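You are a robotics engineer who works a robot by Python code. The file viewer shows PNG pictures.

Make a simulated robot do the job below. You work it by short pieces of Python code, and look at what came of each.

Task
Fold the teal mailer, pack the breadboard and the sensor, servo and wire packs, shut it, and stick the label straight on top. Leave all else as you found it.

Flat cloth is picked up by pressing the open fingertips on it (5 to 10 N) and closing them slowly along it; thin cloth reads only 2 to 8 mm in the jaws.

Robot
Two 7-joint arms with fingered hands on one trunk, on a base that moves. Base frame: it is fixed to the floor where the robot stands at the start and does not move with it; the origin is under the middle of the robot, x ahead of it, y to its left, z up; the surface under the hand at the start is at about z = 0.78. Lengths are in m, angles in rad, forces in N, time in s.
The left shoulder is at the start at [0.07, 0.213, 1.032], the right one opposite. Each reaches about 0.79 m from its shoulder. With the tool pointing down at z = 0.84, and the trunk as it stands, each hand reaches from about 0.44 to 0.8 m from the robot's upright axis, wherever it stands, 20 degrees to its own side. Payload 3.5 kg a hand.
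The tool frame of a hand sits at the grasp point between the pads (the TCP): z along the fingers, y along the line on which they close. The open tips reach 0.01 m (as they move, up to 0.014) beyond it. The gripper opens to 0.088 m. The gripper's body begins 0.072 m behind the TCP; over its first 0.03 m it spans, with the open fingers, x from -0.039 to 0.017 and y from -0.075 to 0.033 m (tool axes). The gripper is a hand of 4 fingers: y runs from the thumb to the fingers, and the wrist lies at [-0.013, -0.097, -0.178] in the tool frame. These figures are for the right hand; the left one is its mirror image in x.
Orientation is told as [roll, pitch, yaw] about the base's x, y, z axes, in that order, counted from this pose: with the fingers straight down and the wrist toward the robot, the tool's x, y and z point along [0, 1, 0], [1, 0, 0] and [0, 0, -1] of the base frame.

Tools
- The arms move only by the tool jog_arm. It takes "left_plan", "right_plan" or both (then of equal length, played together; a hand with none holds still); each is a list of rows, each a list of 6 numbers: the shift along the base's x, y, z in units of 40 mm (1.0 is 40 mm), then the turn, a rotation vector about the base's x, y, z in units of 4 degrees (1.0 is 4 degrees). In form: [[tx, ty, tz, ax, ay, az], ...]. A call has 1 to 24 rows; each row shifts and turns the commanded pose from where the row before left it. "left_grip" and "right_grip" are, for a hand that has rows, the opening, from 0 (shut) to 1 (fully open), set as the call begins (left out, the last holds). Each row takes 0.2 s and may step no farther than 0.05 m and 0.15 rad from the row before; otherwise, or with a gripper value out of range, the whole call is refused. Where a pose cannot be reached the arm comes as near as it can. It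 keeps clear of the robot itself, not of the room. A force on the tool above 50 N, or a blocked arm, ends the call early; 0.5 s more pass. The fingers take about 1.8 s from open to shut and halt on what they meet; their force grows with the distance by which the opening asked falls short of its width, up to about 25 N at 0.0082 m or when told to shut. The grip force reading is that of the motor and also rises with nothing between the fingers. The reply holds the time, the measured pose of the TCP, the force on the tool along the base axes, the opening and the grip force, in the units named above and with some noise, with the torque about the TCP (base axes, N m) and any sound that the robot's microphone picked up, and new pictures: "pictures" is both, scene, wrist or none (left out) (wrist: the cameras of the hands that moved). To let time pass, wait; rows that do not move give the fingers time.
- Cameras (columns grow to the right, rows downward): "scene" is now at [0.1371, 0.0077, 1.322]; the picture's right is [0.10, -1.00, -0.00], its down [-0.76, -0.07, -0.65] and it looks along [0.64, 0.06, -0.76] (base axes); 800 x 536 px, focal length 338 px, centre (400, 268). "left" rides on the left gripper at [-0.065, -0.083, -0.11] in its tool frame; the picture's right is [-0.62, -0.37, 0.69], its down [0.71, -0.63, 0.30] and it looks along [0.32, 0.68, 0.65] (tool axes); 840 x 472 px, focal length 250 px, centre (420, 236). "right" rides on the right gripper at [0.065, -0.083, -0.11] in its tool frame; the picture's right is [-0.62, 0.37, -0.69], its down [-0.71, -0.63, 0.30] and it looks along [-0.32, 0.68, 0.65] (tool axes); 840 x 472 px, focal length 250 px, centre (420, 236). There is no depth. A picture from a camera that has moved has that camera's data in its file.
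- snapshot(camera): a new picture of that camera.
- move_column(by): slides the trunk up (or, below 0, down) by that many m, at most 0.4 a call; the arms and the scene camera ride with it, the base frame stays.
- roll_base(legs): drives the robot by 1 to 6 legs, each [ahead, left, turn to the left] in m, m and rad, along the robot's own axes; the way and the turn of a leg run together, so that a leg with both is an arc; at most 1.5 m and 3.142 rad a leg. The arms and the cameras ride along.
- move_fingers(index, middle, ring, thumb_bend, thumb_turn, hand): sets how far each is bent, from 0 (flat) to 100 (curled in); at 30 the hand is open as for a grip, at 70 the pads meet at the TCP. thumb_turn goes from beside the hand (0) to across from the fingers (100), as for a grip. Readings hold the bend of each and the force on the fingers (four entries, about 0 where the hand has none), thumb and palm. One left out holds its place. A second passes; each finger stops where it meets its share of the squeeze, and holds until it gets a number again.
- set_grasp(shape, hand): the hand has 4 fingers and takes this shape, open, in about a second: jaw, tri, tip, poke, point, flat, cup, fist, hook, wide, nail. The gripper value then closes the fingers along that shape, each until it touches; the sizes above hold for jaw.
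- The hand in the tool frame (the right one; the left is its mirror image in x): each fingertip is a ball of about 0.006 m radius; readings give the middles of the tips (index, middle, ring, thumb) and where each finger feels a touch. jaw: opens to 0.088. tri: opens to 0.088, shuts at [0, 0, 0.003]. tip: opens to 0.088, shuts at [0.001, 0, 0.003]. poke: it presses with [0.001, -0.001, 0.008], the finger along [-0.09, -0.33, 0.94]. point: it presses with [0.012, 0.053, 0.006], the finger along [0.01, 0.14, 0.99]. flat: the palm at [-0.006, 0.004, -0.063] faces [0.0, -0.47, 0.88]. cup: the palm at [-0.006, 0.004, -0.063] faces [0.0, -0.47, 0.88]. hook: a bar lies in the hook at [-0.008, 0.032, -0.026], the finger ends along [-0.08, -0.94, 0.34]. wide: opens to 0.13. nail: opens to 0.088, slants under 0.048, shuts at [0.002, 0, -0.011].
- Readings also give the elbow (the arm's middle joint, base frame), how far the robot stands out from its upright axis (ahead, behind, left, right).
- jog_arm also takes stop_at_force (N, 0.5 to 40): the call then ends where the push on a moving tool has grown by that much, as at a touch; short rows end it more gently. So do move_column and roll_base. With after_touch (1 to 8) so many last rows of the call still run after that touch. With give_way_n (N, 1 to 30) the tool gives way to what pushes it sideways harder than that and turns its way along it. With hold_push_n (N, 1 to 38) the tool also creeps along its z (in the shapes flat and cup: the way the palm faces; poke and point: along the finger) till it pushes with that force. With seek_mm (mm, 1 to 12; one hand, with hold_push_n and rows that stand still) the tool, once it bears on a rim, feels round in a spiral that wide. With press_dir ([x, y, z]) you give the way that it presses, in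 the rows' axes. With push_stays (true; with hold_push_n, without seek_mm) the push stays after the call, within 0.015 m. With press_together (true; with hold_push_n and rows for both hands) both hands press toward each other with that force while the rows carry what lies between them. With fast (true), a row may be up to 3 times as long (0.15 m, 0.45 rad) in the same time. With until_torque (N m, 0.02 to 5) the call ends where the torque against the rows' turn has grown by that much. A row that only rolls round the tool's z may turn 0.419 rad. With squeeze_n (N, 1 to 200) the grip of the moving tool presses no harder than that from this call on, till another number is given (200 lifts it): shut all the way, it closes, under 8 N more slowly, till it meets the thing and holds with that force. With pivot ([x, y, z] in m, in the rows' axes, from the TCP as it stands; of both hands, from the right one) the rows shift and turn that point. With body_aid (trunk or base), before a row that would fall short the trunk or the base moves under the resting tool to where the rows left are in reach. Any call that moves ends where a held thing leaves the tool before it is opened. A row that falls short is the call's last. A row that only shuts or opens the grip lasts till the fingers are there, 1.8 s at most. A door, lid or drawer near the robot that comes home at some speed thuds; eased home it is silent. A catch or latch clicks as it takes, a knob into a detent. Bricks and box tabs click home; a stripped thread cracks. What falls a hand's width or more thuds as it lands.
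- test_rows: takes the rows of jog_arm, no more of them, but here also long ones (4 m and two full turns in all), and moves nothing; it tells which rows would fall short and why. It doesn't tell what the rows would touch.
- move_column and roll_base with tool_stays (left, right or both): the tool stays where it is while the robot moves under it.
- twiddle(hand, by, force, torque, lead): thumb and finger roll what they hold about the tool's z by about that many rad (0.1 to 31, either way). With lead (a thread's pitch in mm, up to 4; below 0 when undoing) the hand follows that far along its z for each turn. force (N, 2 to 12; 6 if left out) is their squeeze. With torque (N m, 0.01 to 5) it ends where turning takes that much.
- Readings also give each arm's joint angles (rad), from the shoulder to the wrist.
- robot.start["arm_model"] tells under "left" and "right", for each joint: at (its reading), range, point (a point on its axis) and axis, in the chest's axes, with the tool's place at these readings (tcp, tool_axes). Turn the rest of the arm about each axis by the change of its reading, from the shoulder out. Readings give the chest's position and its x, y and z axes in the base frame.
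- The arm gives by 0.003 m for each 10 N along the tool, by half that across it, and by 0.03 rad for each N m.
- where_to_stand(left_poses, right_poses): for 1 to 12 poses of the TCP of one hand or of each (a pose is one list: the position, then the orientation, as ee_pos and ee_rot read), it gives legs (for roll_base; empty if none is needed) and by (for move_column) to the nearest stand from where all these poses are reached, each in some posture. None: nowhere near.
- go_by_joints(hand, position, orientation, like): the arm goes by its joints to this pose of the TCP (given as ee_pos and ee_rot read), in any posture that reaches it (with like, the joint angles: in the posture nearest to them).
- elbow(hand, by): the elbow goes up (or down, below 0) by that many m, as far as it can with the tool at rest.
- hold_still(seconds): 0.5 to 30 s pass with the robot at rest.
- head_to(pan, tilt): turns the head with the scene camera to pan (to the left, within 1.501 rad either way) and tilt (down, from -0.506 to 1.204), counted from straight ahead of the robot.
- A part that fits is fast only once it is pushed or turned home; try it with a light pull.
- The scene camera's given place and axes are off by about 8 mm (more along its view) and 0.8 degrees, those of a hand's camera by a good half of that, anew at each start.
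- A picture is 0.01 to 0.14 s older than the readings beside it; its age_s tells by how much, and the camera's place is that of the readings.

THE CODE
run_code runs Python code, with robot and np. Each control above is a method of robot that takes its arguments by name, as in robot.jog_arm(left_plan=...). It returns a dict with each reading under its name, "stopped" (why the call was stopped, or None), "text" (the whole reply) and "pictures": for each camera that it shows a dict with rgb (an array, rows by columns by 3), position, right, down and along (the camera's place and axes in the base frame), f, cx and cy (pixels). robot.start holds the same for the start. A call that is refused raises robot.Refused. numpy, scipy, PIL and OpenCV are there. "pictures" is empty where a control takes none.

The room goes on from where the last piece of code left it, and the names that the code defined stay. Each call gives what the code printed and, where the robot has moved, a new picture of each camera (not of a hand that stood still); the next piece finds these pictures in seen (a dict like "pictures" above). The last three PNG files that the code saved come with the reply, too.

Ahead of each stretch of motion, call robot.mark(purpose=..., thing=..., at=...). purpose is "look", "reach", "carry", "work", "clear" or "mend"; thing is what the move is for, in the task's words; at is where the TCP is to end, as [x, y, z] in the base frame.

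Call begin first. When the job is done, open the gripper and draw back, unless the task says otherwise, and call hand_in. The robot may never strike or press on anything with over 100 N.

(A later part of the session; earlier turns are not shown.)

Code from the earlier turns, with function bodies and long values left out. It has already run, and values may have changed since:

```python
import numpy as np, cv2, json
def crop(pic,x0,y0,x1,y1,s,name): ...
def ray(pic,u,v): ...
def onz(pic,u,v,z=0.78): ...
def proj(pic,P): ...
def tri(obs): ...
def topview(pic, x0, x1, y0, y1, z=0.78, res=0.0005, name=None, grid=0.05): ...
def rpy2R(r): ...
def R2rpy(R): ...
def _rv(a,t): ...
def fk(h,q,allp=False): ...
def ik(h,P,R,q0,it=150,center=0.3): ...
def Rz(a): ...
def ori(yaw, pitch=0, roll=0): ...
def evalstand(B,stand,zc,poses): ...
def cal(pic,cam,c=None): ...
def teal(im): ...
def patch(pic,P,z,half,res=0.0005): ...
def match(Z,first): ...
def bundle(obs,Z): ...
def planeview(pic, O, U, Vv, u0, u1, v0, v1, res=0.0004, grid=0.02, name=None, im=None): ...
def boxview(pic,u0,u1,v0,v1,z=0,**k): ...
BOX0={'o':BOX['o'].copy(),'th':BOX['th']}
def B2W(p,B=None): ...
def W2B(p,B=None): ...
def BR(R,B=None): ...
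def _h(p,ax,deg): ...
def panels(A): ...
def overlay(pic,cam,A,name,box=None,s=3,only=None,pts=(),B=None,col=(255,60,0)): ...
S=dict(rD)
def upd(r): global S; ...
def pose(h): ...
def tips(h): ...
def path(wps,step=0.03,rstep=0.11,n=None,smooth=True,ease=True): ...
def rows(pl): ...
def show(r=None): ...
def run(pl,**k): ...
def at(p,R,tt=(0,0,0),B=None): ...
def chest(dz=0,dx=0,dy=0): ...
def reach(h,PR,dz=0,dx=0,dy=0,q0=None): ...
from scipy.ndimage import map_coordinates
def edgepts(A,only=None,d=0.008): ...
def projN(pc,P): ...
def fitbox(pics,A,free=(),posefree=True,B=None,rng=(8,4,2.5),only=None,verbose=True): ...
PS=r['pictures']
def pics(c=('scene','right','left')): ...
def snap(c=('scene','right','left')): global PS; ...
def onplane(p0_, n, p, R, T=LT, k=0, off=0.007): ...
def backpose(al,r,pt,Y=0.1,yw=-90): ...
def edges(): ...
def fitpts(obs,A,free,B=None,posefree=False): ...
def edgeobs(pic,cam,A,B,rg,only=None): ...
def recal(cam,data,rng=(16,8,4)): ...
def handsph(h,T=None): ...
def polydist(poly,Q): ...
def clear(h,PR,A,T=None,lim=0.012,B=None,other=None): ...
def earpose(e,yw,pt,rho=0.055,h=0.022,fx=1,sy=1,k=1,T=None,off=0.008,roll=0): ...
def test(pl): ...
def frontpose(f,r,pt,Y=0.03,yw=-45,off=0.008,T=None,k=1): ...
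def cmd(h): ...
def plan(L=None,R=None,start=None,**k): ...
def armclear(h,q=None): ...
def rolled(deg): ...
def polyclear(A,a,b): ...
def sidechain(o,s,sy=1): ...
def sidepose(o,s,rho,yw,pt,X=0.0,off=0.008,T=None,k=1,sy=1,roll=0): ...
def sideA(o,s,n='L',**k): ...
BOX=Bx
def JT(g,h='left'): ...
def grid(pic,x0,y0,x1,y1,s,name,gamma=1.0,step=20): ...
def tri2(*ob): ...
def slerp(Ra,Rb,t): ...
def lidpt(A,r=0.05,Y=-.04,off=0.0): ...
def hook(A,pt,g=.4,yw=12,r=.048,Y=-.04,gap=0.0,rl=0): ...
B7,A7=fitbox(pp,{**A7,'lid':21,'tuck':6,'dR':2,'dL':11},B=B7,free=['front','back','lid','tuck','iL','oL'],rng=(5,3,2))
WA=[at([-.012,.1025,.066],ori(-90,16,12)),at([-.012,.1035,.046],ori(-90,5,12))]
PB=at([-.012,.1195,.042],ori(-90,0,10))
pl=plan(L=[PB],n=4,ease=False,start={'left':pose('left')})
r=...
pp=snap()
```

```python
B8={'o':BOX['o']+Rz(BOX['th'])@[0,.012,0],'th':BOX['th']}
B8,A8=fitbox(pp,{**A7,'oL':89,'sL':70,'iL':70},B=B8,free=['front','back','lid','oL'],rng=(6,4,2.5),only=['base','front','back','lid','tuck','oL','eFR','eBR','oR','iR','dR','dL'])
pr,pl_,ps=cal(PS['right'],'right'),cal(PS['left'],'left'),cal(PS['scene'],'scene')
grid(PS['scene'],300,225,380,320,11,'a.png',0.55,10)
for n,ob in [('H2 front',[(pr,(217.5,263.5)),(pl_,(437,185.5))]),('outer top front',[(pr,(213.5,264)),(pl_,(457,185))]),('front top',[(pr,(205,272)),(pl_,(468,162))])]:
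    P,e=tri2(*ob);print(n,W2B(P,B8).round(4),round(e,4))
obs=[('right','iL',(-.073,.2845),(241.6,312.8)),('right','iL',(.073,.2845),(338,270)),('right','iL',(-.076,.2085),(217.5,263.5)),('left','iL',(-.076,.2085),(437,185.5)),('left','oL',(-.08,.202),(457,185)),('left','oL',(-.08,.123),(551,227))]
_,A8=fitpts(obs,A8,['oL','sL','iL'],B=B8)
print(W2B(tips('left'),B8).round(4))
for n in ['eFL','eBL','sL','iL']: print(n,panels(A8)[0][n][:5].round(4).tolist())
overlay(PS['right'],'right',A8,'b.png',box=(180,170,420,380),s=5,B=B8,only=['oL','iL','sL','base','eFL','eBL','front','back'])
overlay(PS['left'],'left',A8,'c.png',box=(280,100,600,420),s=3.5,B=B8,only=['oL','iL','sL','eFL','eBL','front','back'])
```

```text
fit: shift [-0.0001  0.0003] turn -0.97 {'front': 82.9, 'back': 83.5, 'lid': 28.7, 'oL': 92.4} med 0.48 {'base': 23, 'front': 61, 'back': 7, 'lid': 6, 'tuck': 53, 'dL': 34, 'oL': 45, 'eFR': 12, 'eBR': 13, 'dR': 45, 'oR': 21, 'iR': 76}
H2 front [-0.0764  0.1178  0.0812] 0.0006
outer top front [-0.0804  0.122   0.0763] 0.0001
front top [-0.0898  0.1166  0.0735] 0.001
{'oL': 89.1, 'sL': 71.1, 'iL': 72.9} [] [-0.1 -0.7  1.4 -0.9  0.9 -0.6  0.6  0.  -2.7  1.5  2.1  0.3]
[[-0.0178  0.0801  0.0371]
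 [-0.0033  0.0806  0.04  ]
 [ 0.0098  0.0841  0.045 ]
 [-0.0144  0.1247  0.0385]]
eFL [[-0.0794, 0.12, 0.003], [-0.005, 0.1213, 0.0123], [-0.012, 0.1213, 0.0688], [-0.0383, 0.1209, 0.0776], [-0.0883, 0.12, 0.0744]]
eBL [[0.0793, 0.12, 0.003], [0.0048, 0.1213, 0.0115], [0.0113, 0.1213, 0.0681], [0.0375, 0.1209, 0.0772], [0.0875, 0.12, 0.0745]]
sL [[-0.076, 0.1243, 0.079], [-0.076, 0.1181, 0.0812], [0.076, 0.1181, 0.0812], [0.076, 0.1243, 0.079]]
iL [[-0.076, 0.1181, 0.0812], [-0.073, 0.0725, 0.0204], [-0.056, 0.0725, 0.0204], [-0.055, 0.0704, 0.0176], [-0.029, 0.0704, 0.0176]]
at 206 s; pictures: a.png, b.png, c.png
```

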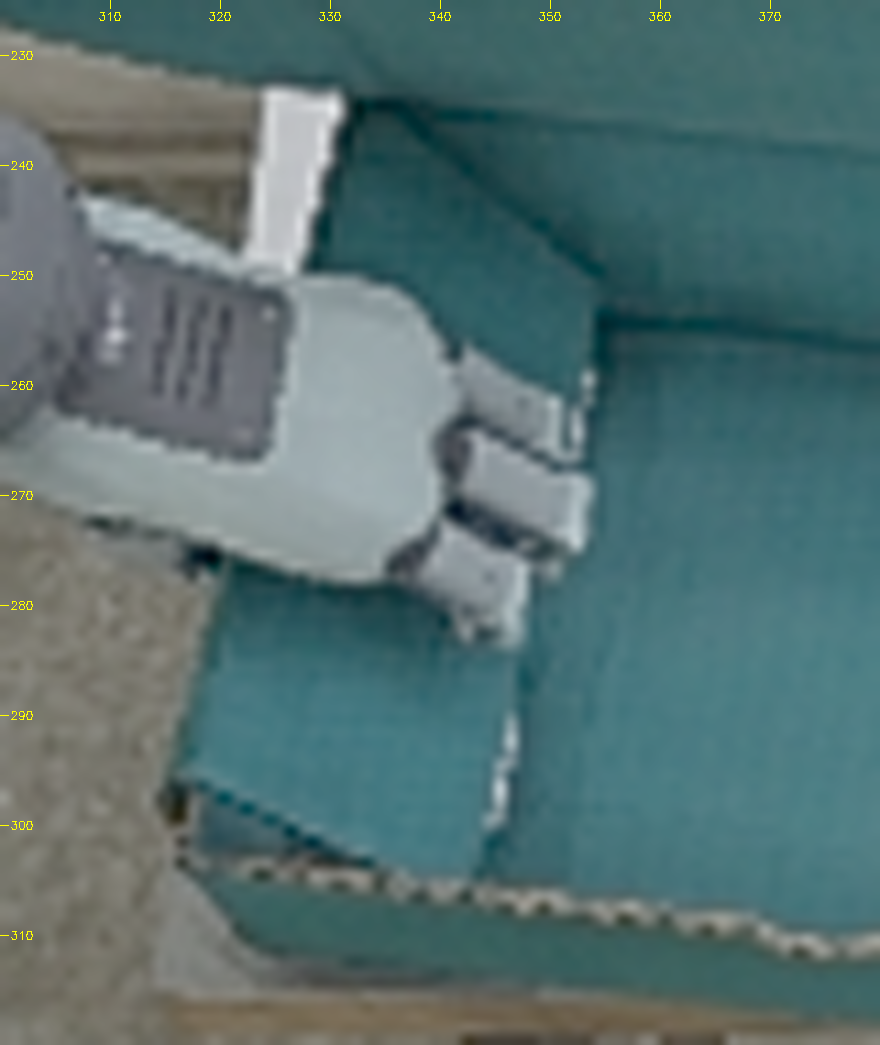

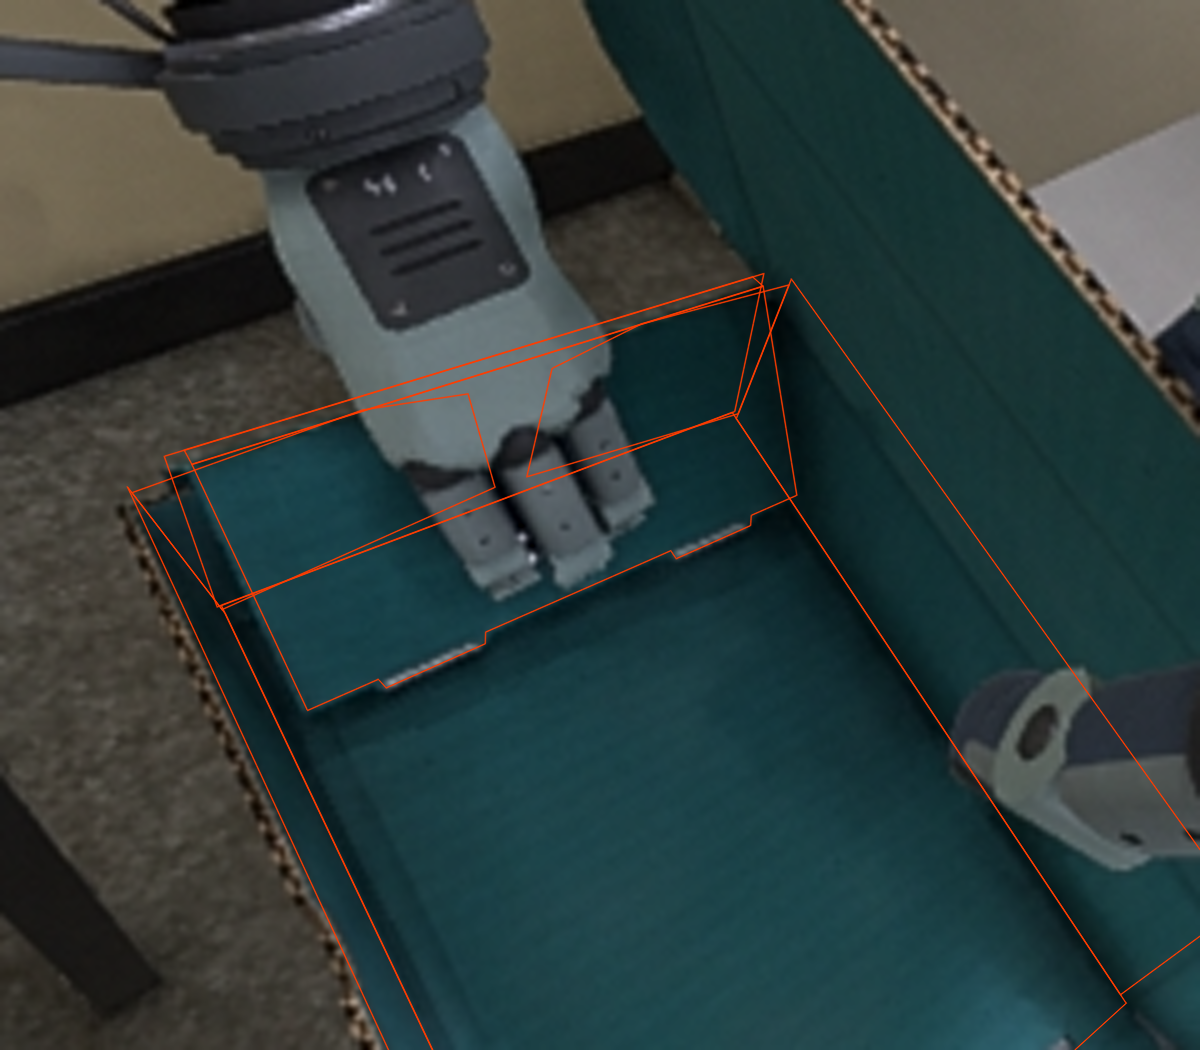

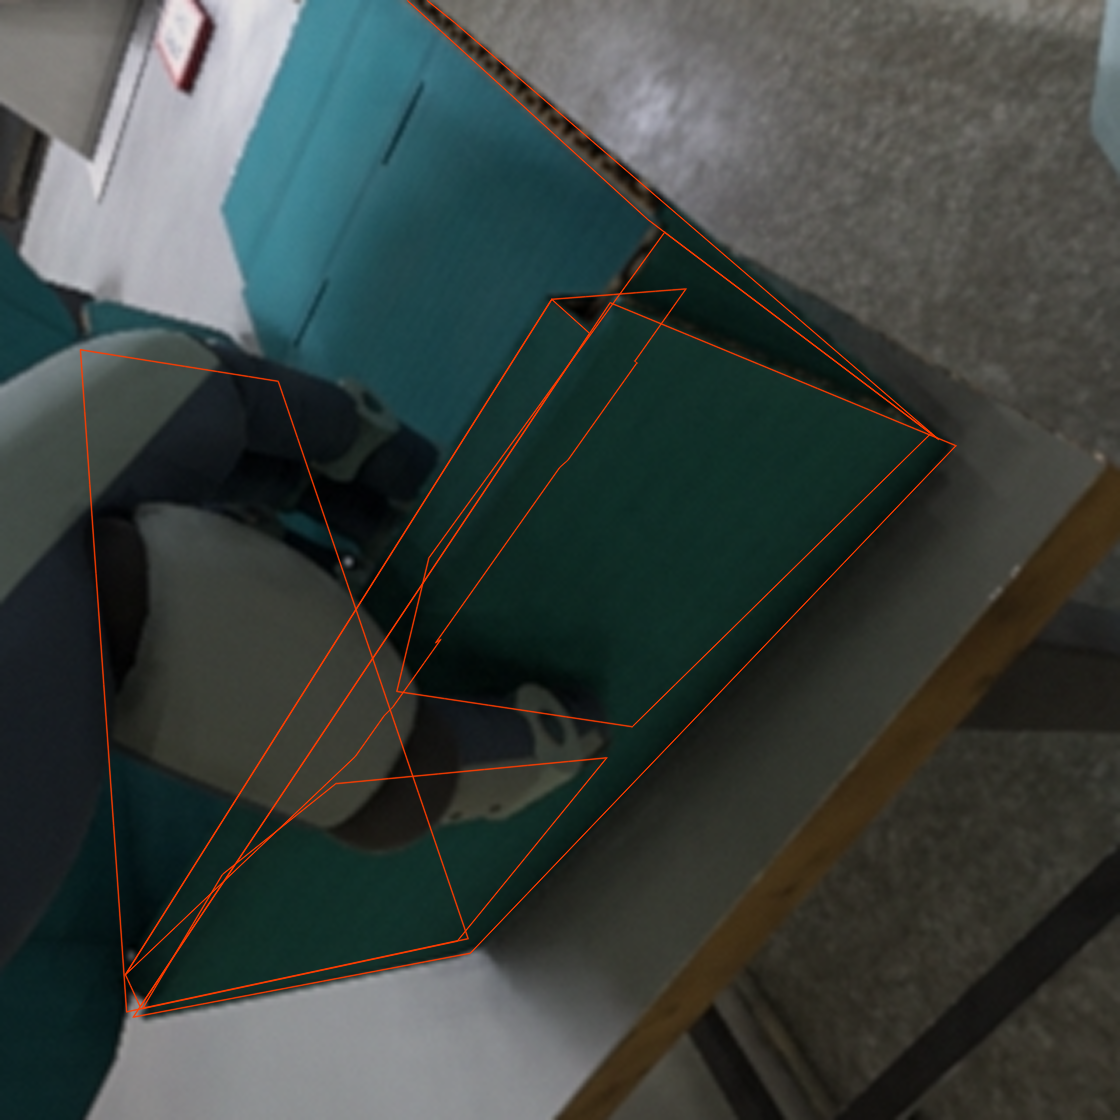

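```python
def avgsnap(c,n=8):
    ps_=[robot.snapshot(camera=c)['pictures'][c] for i in range(n)]
    p=dict(ps_[0]);p['rgb']=np.mean([q['rgb'] for q in ps_],axis=0).round().astype(np.uint8);return p
pL=avgsnap('left',4);pR=avgsnap('right',4)
grid(pL,420,150,490,215,15,'c.png',0.5,5)
grid(pR,195,250,245,300,18,'b.png',0.5,5)
grid(pR,315,215,355,255,20,'a.png',0.45,5)
def onX(pc,u,X,B):
    d=pc['along']+pc['right']*(u[0]-pc['cx'])/pc['f']+pc['down']*(u[1]-pc['cy'])/pc['f'];o=W2B(pc['position'],B);d=d@Rz(B['th'])
    return o+d*(X-o[0])/d[0]
for u in [(437,185.5),(448,192.4),(457,185)]: print(u,onX(cal(pL,'left'),u,-.0762,B8).round(4),onX(cal(pL,'left'),u,-.080,B8).round(4))
print(W2B(cal(pL,'left')['position'],B8))
```

```text
(437, 185.5) [-0.0762  0.119   0.0822] [-0.08    0.1308  0.0912]
(448, 192.4) [-0.0762  0.1219  0.078 ] [-0.08    0.1333  0.0876]
(457, 185) [-0.0762  0.1074  0.0635] [-0.08    0.121   0.0754]
[-0.1008  0.1955  0.1405]
at 206 s; pictures: c.png, b.png, a.png
```

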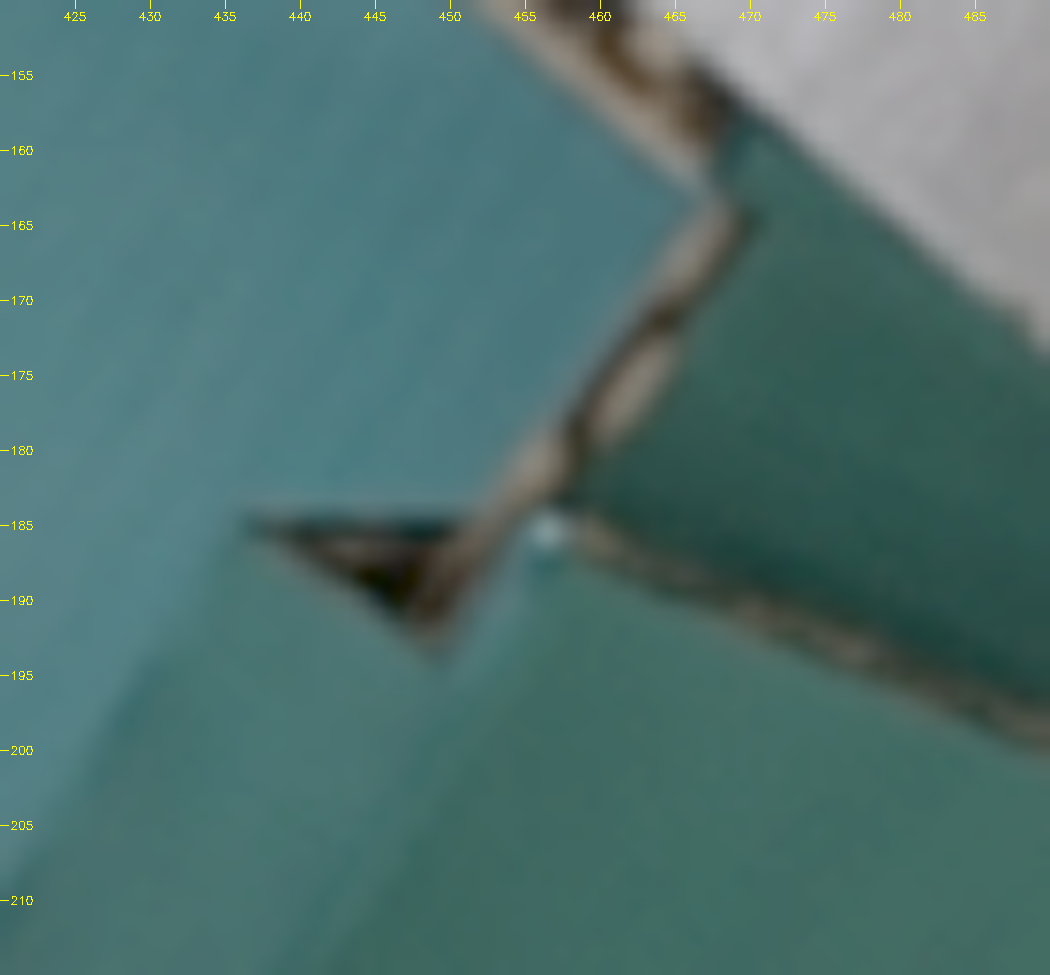

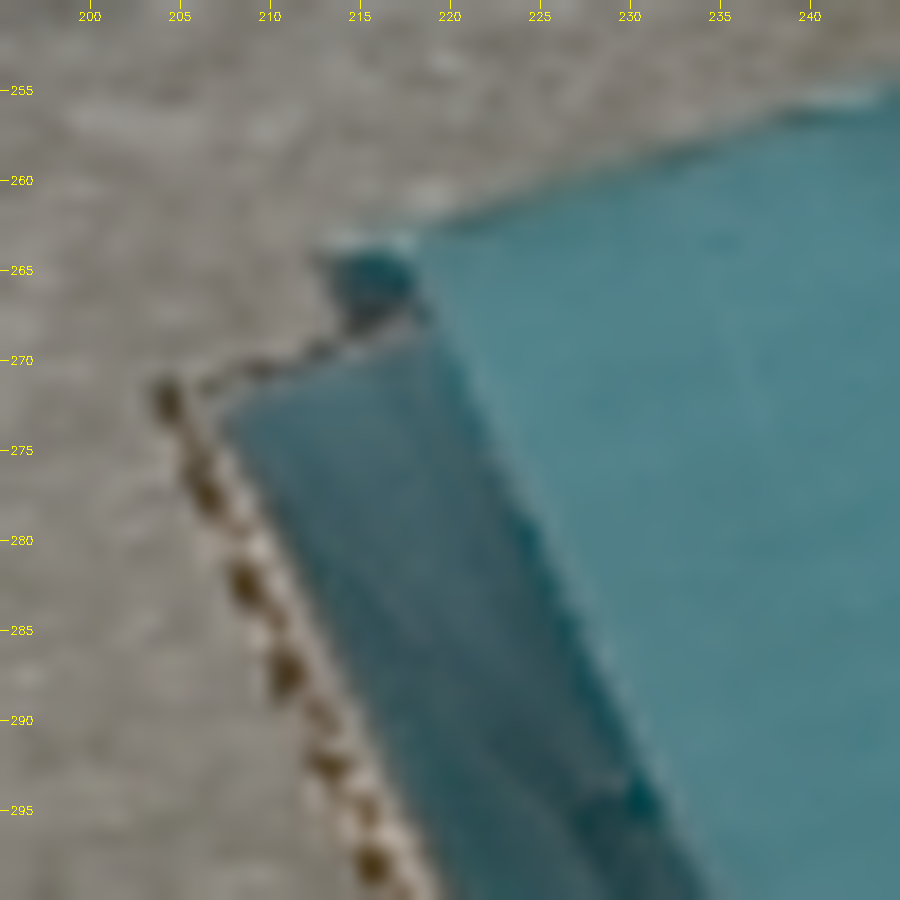

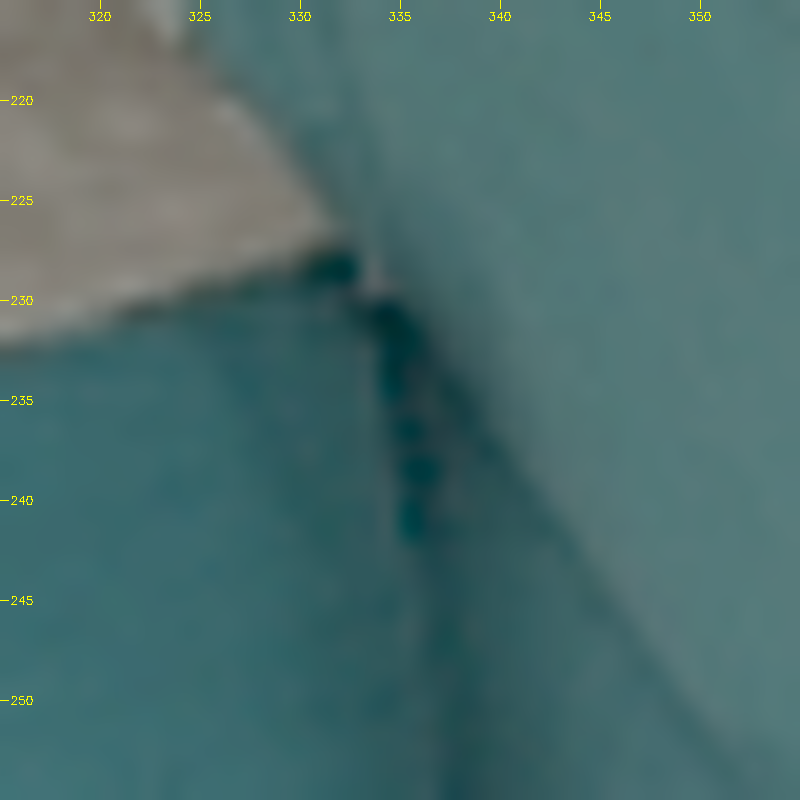

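```python
pS=avgsnap('scene',4)
def enh(pic,x0,y0,x1,y1,s,name,step=10,sig=6,gain=6):
    a=cv2.cvtColor(pic['rgb'],cv2.COLOR_RGB2GRAY).astype(np.float32);b=cv2.GaussianBlur(a,(0,0),sig)
    e=np.clip(128+gain*(a-b)*80/(b+15),0,255).astype(np.uint8)
    grid({'rgb':np.dstack([e]*3)},x0,y0,x1,y1,s,name,1.0,step)
def creasefit(pics,B,A,key,seg,vals):
    out=[]
    for c,p in pics:
        pc=cal(p,c);a=cv2.cvtColor(p['rgb'],cv2.COLOR_RGB2GRAY).astype(np.float32);e=(a-cv2.GaussianBlur(a,(0,0),2.5))
        sc=[]
        for v in vals:
            T=panels({**A,key:v})[1][seg[0]];q=np.linspace(np.r_[seg[1],0,1],np.r_[seg[2],0,1],80)@T.T
            u=projN(pc,B2W(q[:,:3],B));sc.append(np.median(map_coordinates(e,[u[:,1]-.5,u[:,0]-.5],order=1,mode='nearest')))
        out.append((c,vals[int(np.argmin(sc))],round(float(min(sc)),1)))
    return out
print(creasefit([('scene',pS),('right',pR)],B8,A8,'back',('back',(.157,-.1),(.157,.08)),np.arange(74,96,.25)))
enh(pS,300,195,500,335,6,'a.png')
overlay(pS,'scene',{**A8,'back':88,'lid':23},'c.png',box=(300,195,500,335),s=6,B=B8)
overlay(pR,'right',{**A8,'back':88,'lid':23},'b.png',box=(180,120,540,472),s=3,B=B8)
```

```text
[('scene', np.float64(90.5), -5.8), ('right', np.float64(91.0), -4.6)]
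at 206 s; pictures: a.png, c.png, b.png
```

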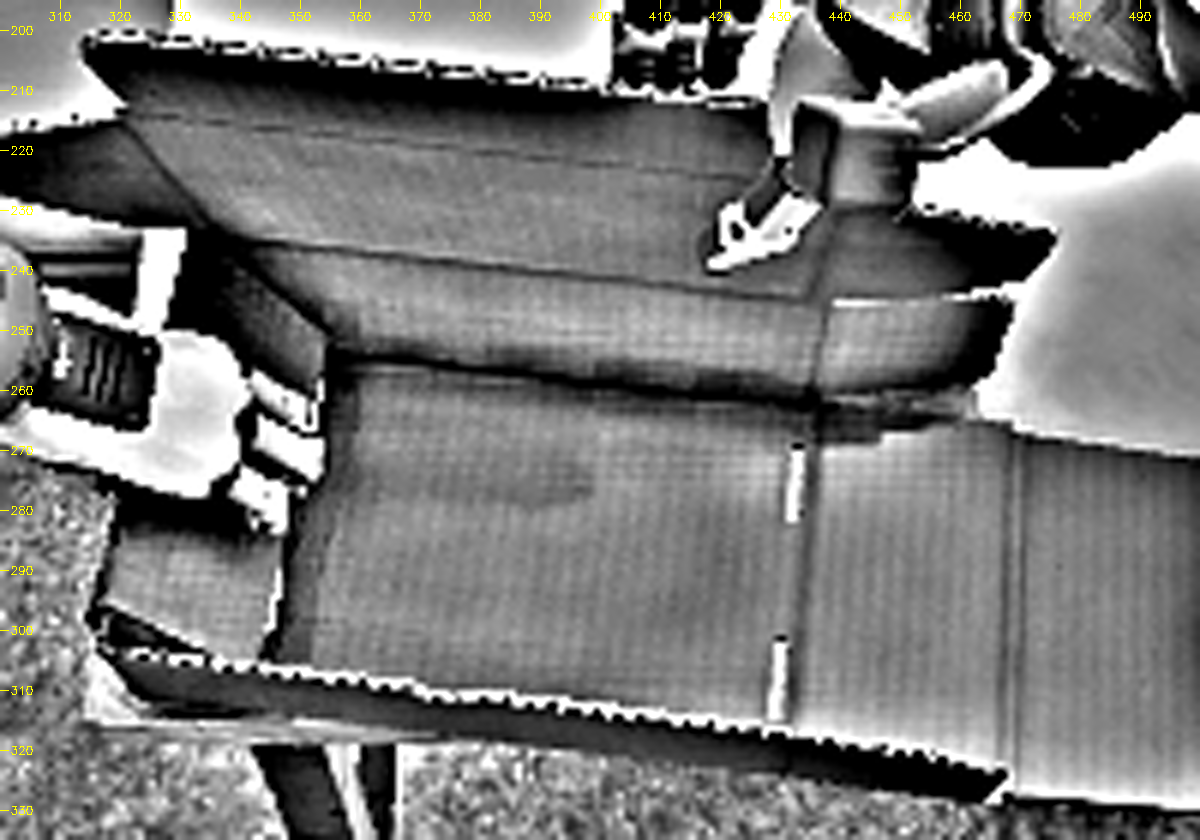

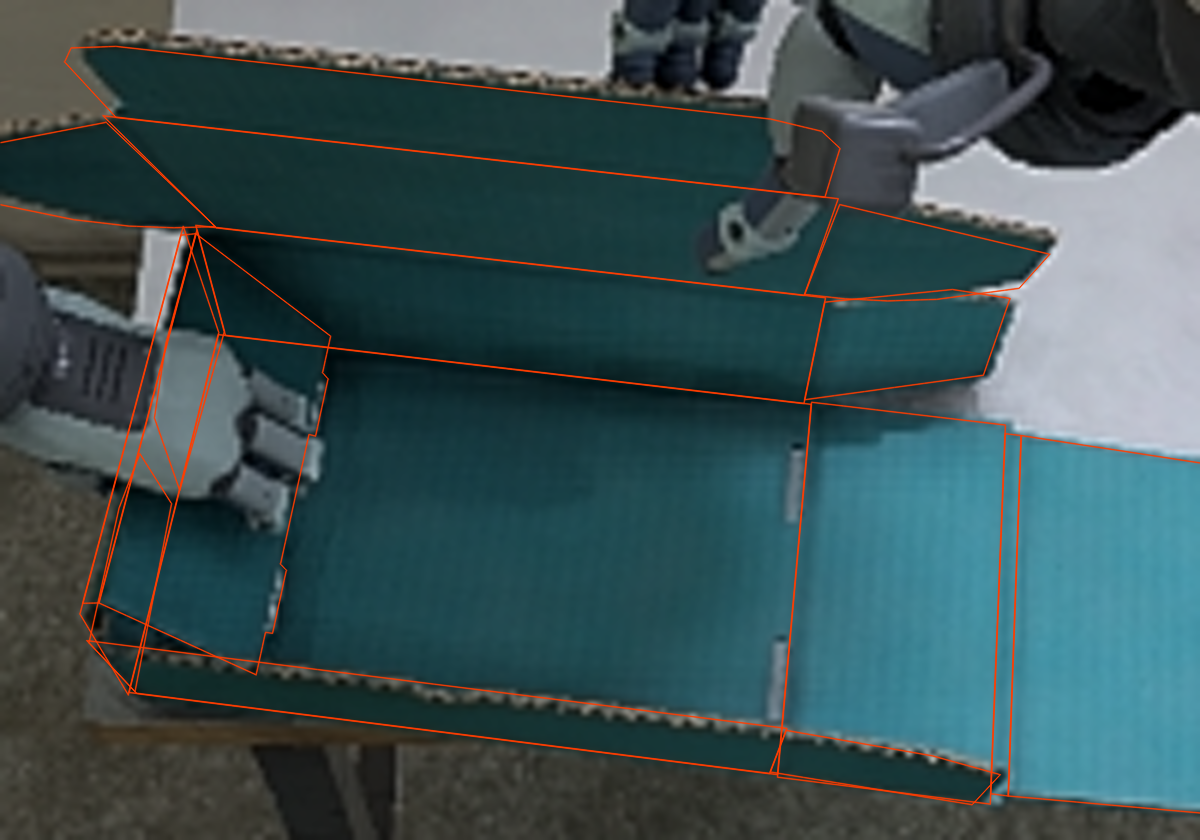

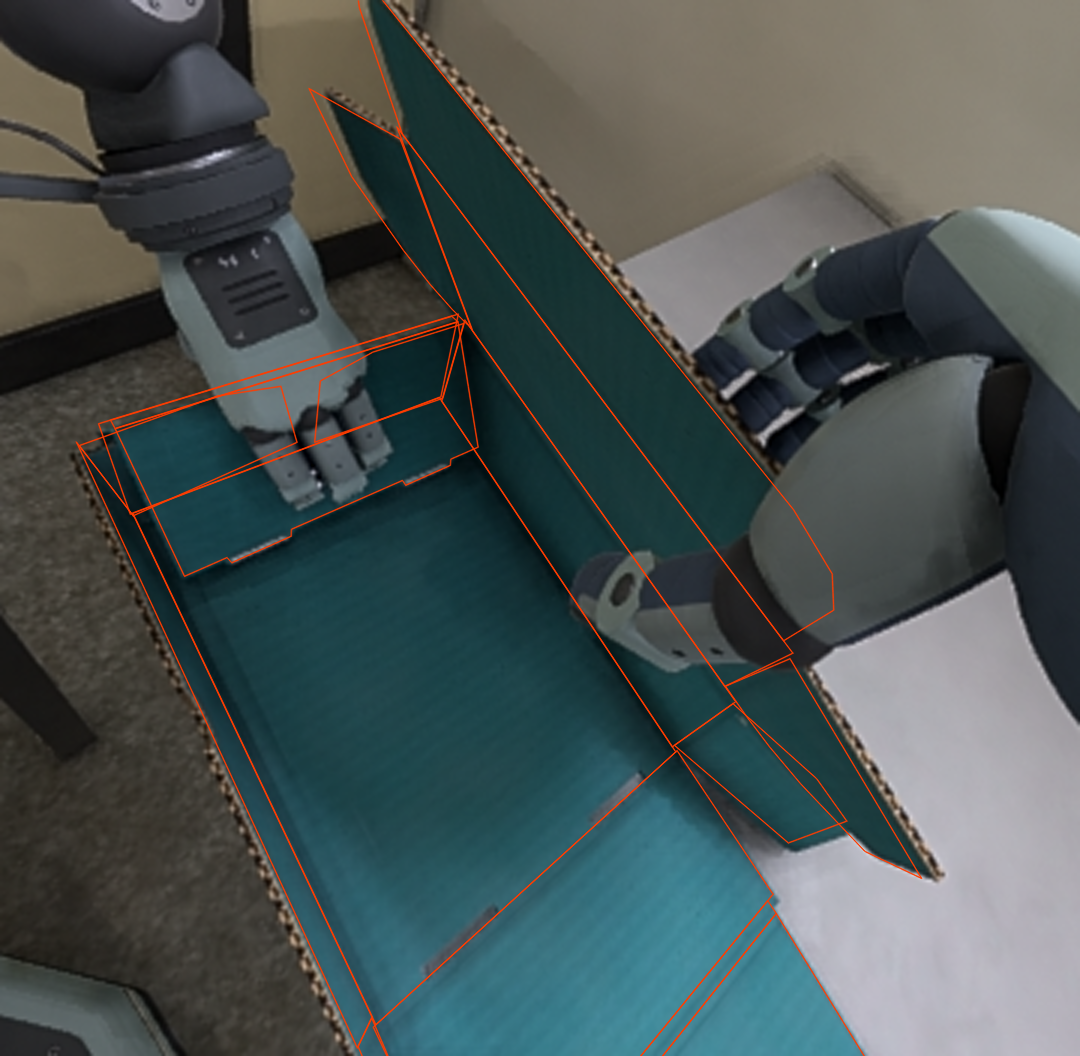

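```python
BOX.update(B8);A8.update(back=89.5,lid=20,tuck=2,oL=92,sL=40,iL=102,eFL=92,eBL=92)
P,R=pose('right');print(W2B(P),BOX)
for Y in [.12,0,-.12,-.29]:
    e0=W2B(B2W([-.104,0,0],BOX0));e1=W2B(B2W([-.104,-.5,0],BOX0));print('table edge',Y,round(e0[0]+(e1[0]-e0[0])*(Y-e0[1])/(e1[1]-e0[1]),4))
Rf=BR(ori(2,-6,12));Yp=-.05;Zp=.052;Xw=-.0785-Zp/np.tan(np.radians(83))-.001
WR=[(B2W([.022,-.085,.298]),R),(B2W([.012,-.135,.305]),R),(B2W([-.045,-.14,.27]),slerp(R,Rf,.1)),(B2W([-.078,-.085,.15]),slerp(R,Rf,.75)),(B2W([Xw-.003,Yp,.09]),Rf),(B2W([Xw-.002,Yp,Zp+.003]),Rf)]
pa=path([pose('right')]+WR,step=.03);q=None
for i,PR in enumerate(pa):
    m,q=reach('right',PR,q0=q)
    print(i,W2B(PR[0]).round(3),m,clear('right',PR,{**A8,'back':87,'lid':18},T=JT(.45,'right'),other=pose('left')),'|',clear('right',PR,{**A8,'back':83,'lid':15},T=JT(.45,'right')))
pl={'right_plan':rows(pa)};test(pl)
```

```text
[-0.006  -0.0663  0.2809] {'o': array([0.5239, 0.3921, 0.7828]), 'th': np.float64(-0.18011056399018183)}
table edge 0.12 -0.0919
table edge 0 -0.0766
table edge -0.12 -0.0613
table edge -0.29 -0.0397
0 [-0.006 -0.066  0.281] 0.27 tip0/tuck:-6 tip1/tuck:-5 tip2/tuck:-3 f0/tuck:5 f1/tuck:11 | f2/tuck:1 tip2/tuck:2 f1/tuck:5 tip1/tuck:6
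1 [ 0.008 -0.071  0.288] 0.31 tip0/tuck:-4 tip1/tuck:1 tip2/tuck:6 | tip2/tuck:-6 f2/tuck:-4 tip1/tuck:-2 f1/tuck:-1 tip0/tuck:10 f0/tuck:10
2 [ 0.022 -0.088  0.299] 0.35  | tip1/tuck:-5 tip2/tuck:-4 tip0/tuck:2
3 [ 0.019 -0.122  0.304] 0.31  | tip1/tuck:10 tip0/tuck:11
4 [ 0.006 -0.136  0.304] 0.25  | 
5 [-0.023 -0.139  0.29 ] 0.13  | 
6 [-0.045 -0.14   0.27 ] 0.04  | 
7 [-0.054 -0.135  0.249] 0.01  | 
8 [-0.061 -0.124  0.224] 0.01  | 
9 [-0.068 -0.11   0.197] 0.04  | 
10 [-0.074 -0.096  0.17 ] 0.10  | 
11 [-0.079 -0.082  0.144] 0.17  | 
12 [-0.085 -0.063  0.12 ] 0.26  | 
13 [-0.089 -0.051  0.096] 0.36  | 
14 [-0.089 -0.05   0.068] 0.38  | 
15 [-0.088 -0.05   0.055] 0.41  | 
15 rows: ok
at 206 s; pictures: scene
```

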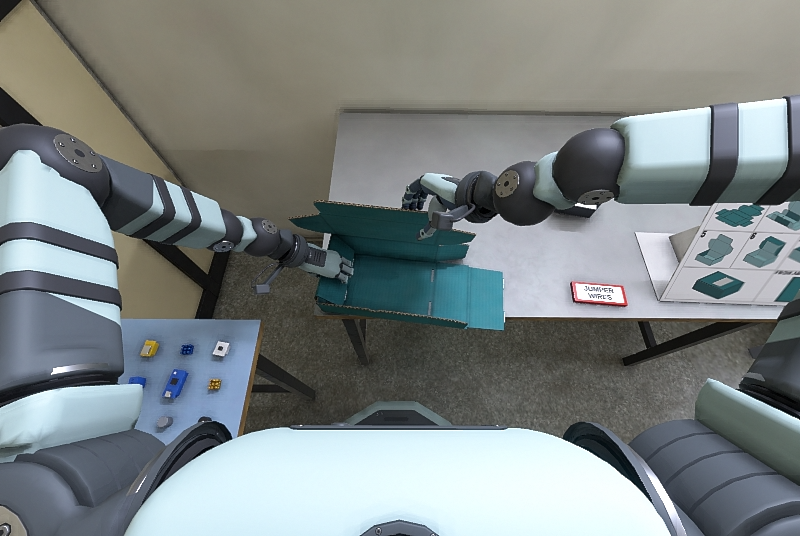

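```python
Rm=BR(ori(24,-10,24))
WR1=[(B2W([.024,-.085,.298]),R),(B2W([.018,-.132,.305]),slerp(R,Rm,.5)),(B2W([-.02,-.14,.285]),Rm)]
robot.mark(purpose='mend',thing='teal mailer (front wall, to bring it upright)',at=B2W([Xw,Yp,Zp]).tolist())
pl=plan(R=WR1,step=.025)
if test(pl): r=run(pl,right_grip=.45)
pp=snap()
print(creasefit(pp[:2],BOX,A8,'back',('back',(.157,-.1),(.157,.08)),np.arange(74,96,.25)))
grid(PS['scene'],280,160,520,340,5,'a.png',0.6,10)
```

```text
7 rows: ok
t 208.2 stopped: None
  left B [-0.0127  0.1057  0.0412] F [-0.1  1.1  2.1] w 0.0309 ff [11.1, 5.7, 2.7, 0.0, 21.1, 0.1] q [ 1.76  0.44  0.28  1.64 -0.31 -0.28 -2.04]
  right B [-0.0176 -0.1421  0.2855] F [ 0.2 -0.2  0.5] w 0.0395 ff [0.0, 0.1, 0.1, 0.0, 0.0, 0.1] q [ 2.29  0.85  0.88  2.24  0.61 -0.05 -0.38]
[('scene', np.float64(90.0), -4.6), ('right', np.float64(89.0), -3.4)]
at 208 s; pictures: scene, right, a.png
```

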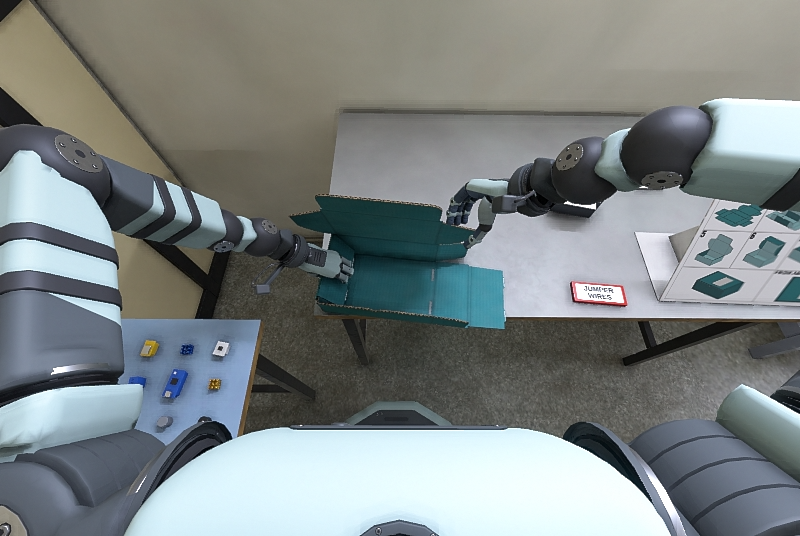

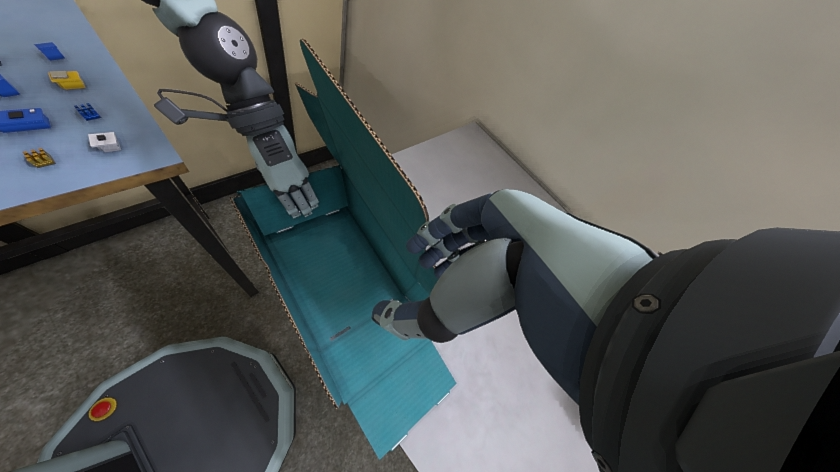

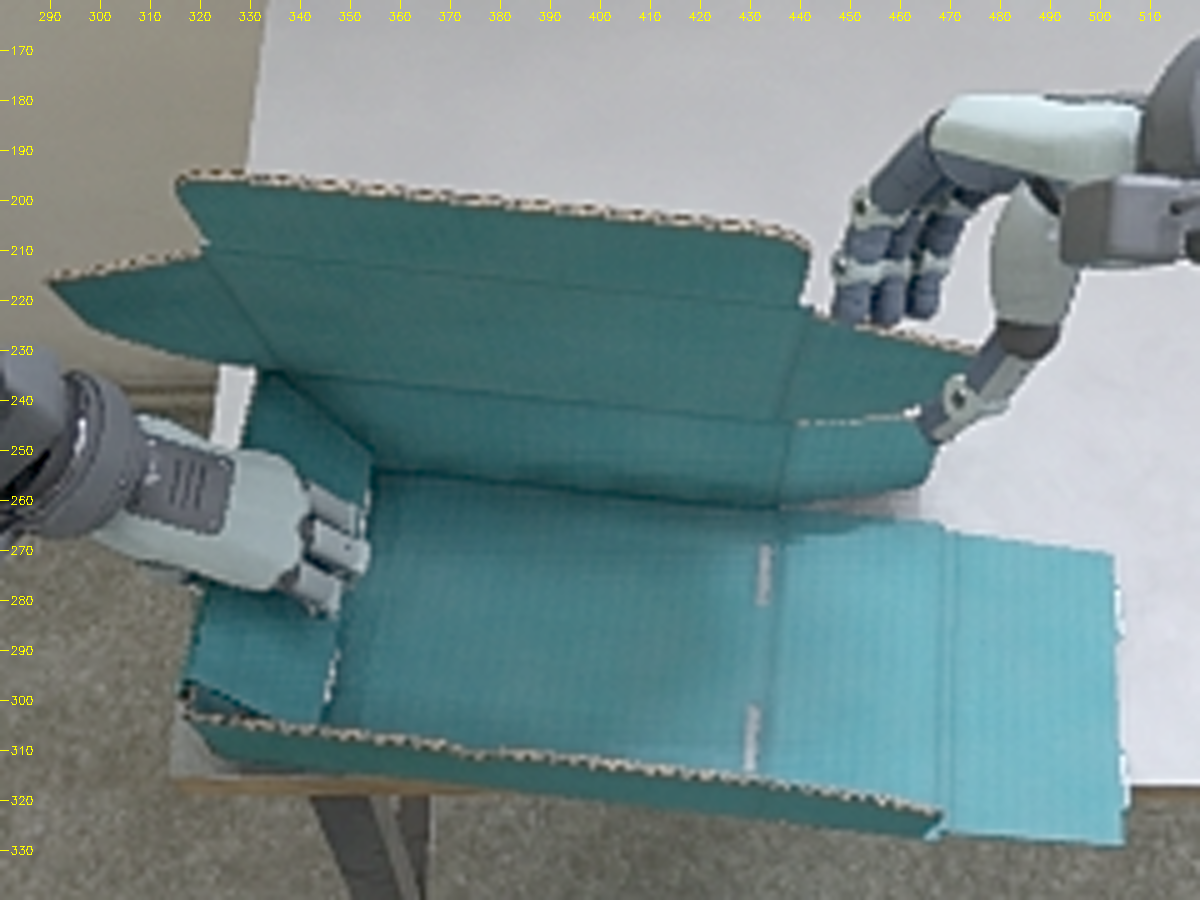

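```python
A8.update(back=89,lid=17.5)
B9,A9=fitbox(pp,A8,free=['front','lid','tuck'],rng=(5,3,2),only=['base','front','lid','tuck','eFR','oR','iR','dR','dL']);BOX.update(B9)
Rf=BR(ori(2,-6,12));Xw=-.0785-Zp/np.tan(np.radians(A9['front']))-.0005
P,R=pose('right')
WR=[(B2W([-.05,-.13,.235]),slerp(R,Rf,.15)),(B2W([-.078,-.085,.15]),slerp(R,Rf,.75)),(B2W([Xw-.003,Yp,.09]),Rf),(B2W([Xw-.002,Yp,Zp+.003]),Rf)]
pa=path([pose('right')]+WR,step=.033)
print([clear('right',PR,A9,T=JT(.4,'right'),other=pose('left')) for PR in pa])
pl={'right_plan':rows(pa)}
if test(pl):
    r=run(pl,right_grip=.33)
    if not r['stopped']: r=run({'right_plan':[[0]*6]},right_grip=0)
print(W2B(tips('right')).round(4))
```

```text
fit: shift [ 0.0001 -0.0022] turn 0.85 {'front': 84.2, 'lid': 15.6, 'tuck': 8.5} med 0.48 {'base': 47, 'front': 86, 'lid': 6, 'tuck': 68, 'dL': 19, 'eFR': 20, 'dR': 24, 'oR': 19, 'iR': 106}
['', '', '', '', '', '', '', '', '', '', '']
10 rows: ok
t 210.6 stopped: None
  left B [-0.0113  0.1077  0.0415] F [-0.3 -0.5  0.9] w 0.0306 ff [11.3, 6.5, 2.8, 0.0, 21.2, 0.0] q [ 1.76  0.45  0.28  1.64 -0.31 -0.27 -2.04]
  right B [-0.087  -0.048   0.0536] F [-0.7 -0.4  0.1] w 0.028 ff [0.0, 0.1, 0.0, 0.0, 0.1, 0.0] q [ 1.68 -0.1   0.76  2.05  0.91  0.81  0.63]
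t 212.3 stopped: None left_mean force: [-0.65, -0.21, 2.67] right_mean force: [0.76, 0.3, 0.29]
  left B [-0.0116  0.1077  0.0414] F [-1.  -0.2  3.9] w 0.0306 ff [10.8, 6.6, 3.0, 0.0, 21.2, 0.0] q [ 1.76  0.45  0.28  1.64 -0.31 -0.28 -2.04]
  right B [-0.0871 -0.0483  0.0535] F [ 0.7  0.  -0.1] w 0.0019 ff [9.0, 3.3, 3.8, 0.0, 16.0, 0.0] q [ 1.68 -0.1   0.75  2.05  0.91  0.81  0.63]
[[-0.0807 -0.0423  0.0506]
 [-0.0812 -0.057   0.0487]
 [-0.0813 -0.0705  0.0476]
 [-0.0922 -0.0479  0.0523]]
at 212 s; pictures: scene, right
```

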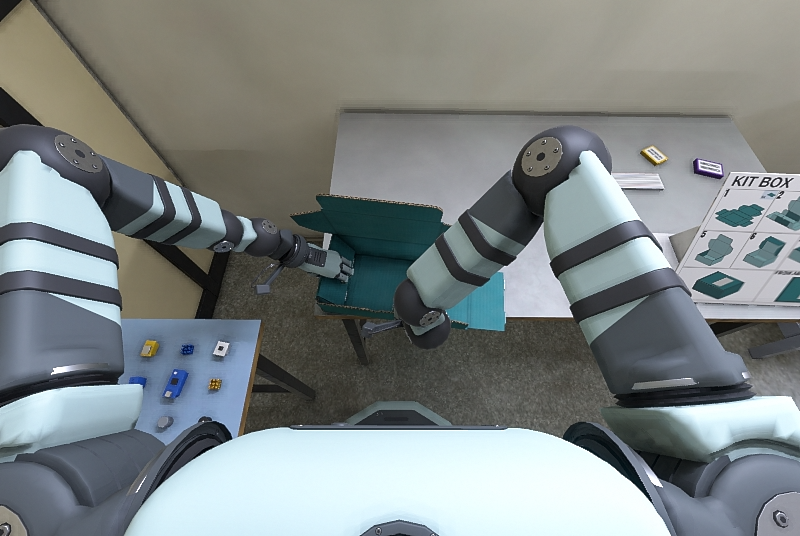

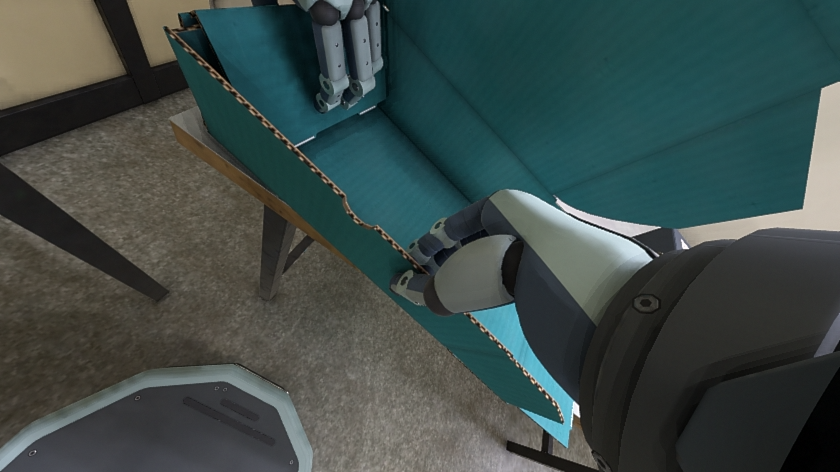

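```python
def shift(h,d,R=None):
    P,R0_=pose(h);return (P+Rz(BOX['th'])@np.array(d,float),R0_ if R is None else R)
robot.mark(purpose='work',thing='teal mailer (front wall upright)',at=shift('right',[.0055,0,0])[0].tolist())
Lp=plan(L=[shift('left',[0,-.005,0.001])],n=2,start={'left':pose('left')})['left_plan']+[[0]*6]*4
Rp=[[0]*6]*3+plan(R=[shift('right',[.0058,0,.0003])],n=2,start={'right':pose('right')})['right_plan']+[[0]*6]
r=run({'left_plan':Lp,'right_plan':Rp},left_grip=.53)
pp=snap()
B9,A9=fitbox(pp,{**A9,'front':89},free=['front'],rng=(5,3,2),only=['base','front','eFR','oR','iR','oL'])
print(creasefit(pp[:2],B9,A9,'back',('back',(.157,-.1),(.157,.08)),np.arange(74,96,.25)))
print(W2B(tips('left'),B9).round(4))
grid(PS['right'],140,0,400,170,4.5,'b.png',0.55,10)
grid(PS['left'],400,120,560,260,7,'c.png',0.5,10)
```

```text
t 214.1 stopped: None
  left B [-0.0117  0.1021  0.0425] F [ 0.9 -2.1  0.7] w 0.0517 ff [1.4, 0.1, 0.0, 0.1, 0.0, 0.1] q [ 1.76  0.44  0.28  1.65 -0.3  -0.26 -2.03]
  right B [-0.0817 -0.0488  0.0556] F [-0.7  1.1 -0.3] w 0.001 ff [12.8, 5.3, 3.7, 0.1, 22.3, 0.1] q [ 1.69 -0.09  0.75  2.05  0.88  0.8   0.6 ]
fit: shift [-0.0005 -0.002 ] turn -0.85 {'front': 87.8} med 0.66 {'base': 46, 'front': 72, 'oL': 22, 'eFR': 16, 'oR': 17, 'iR': 40}
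[('scene', np.float64(89.75), -5.6), ('right', np.float64(90.25), -4.8)]
[[-0.0166  0.07    0.0385]
 [-0.0021  0.07    0.0415]
 [ 0.0103  0.0739  0.0456]
 [-0.0124  0.1343  0.0393]]
at 214 s; pictures: scene, right, left, b.png, c.png
```

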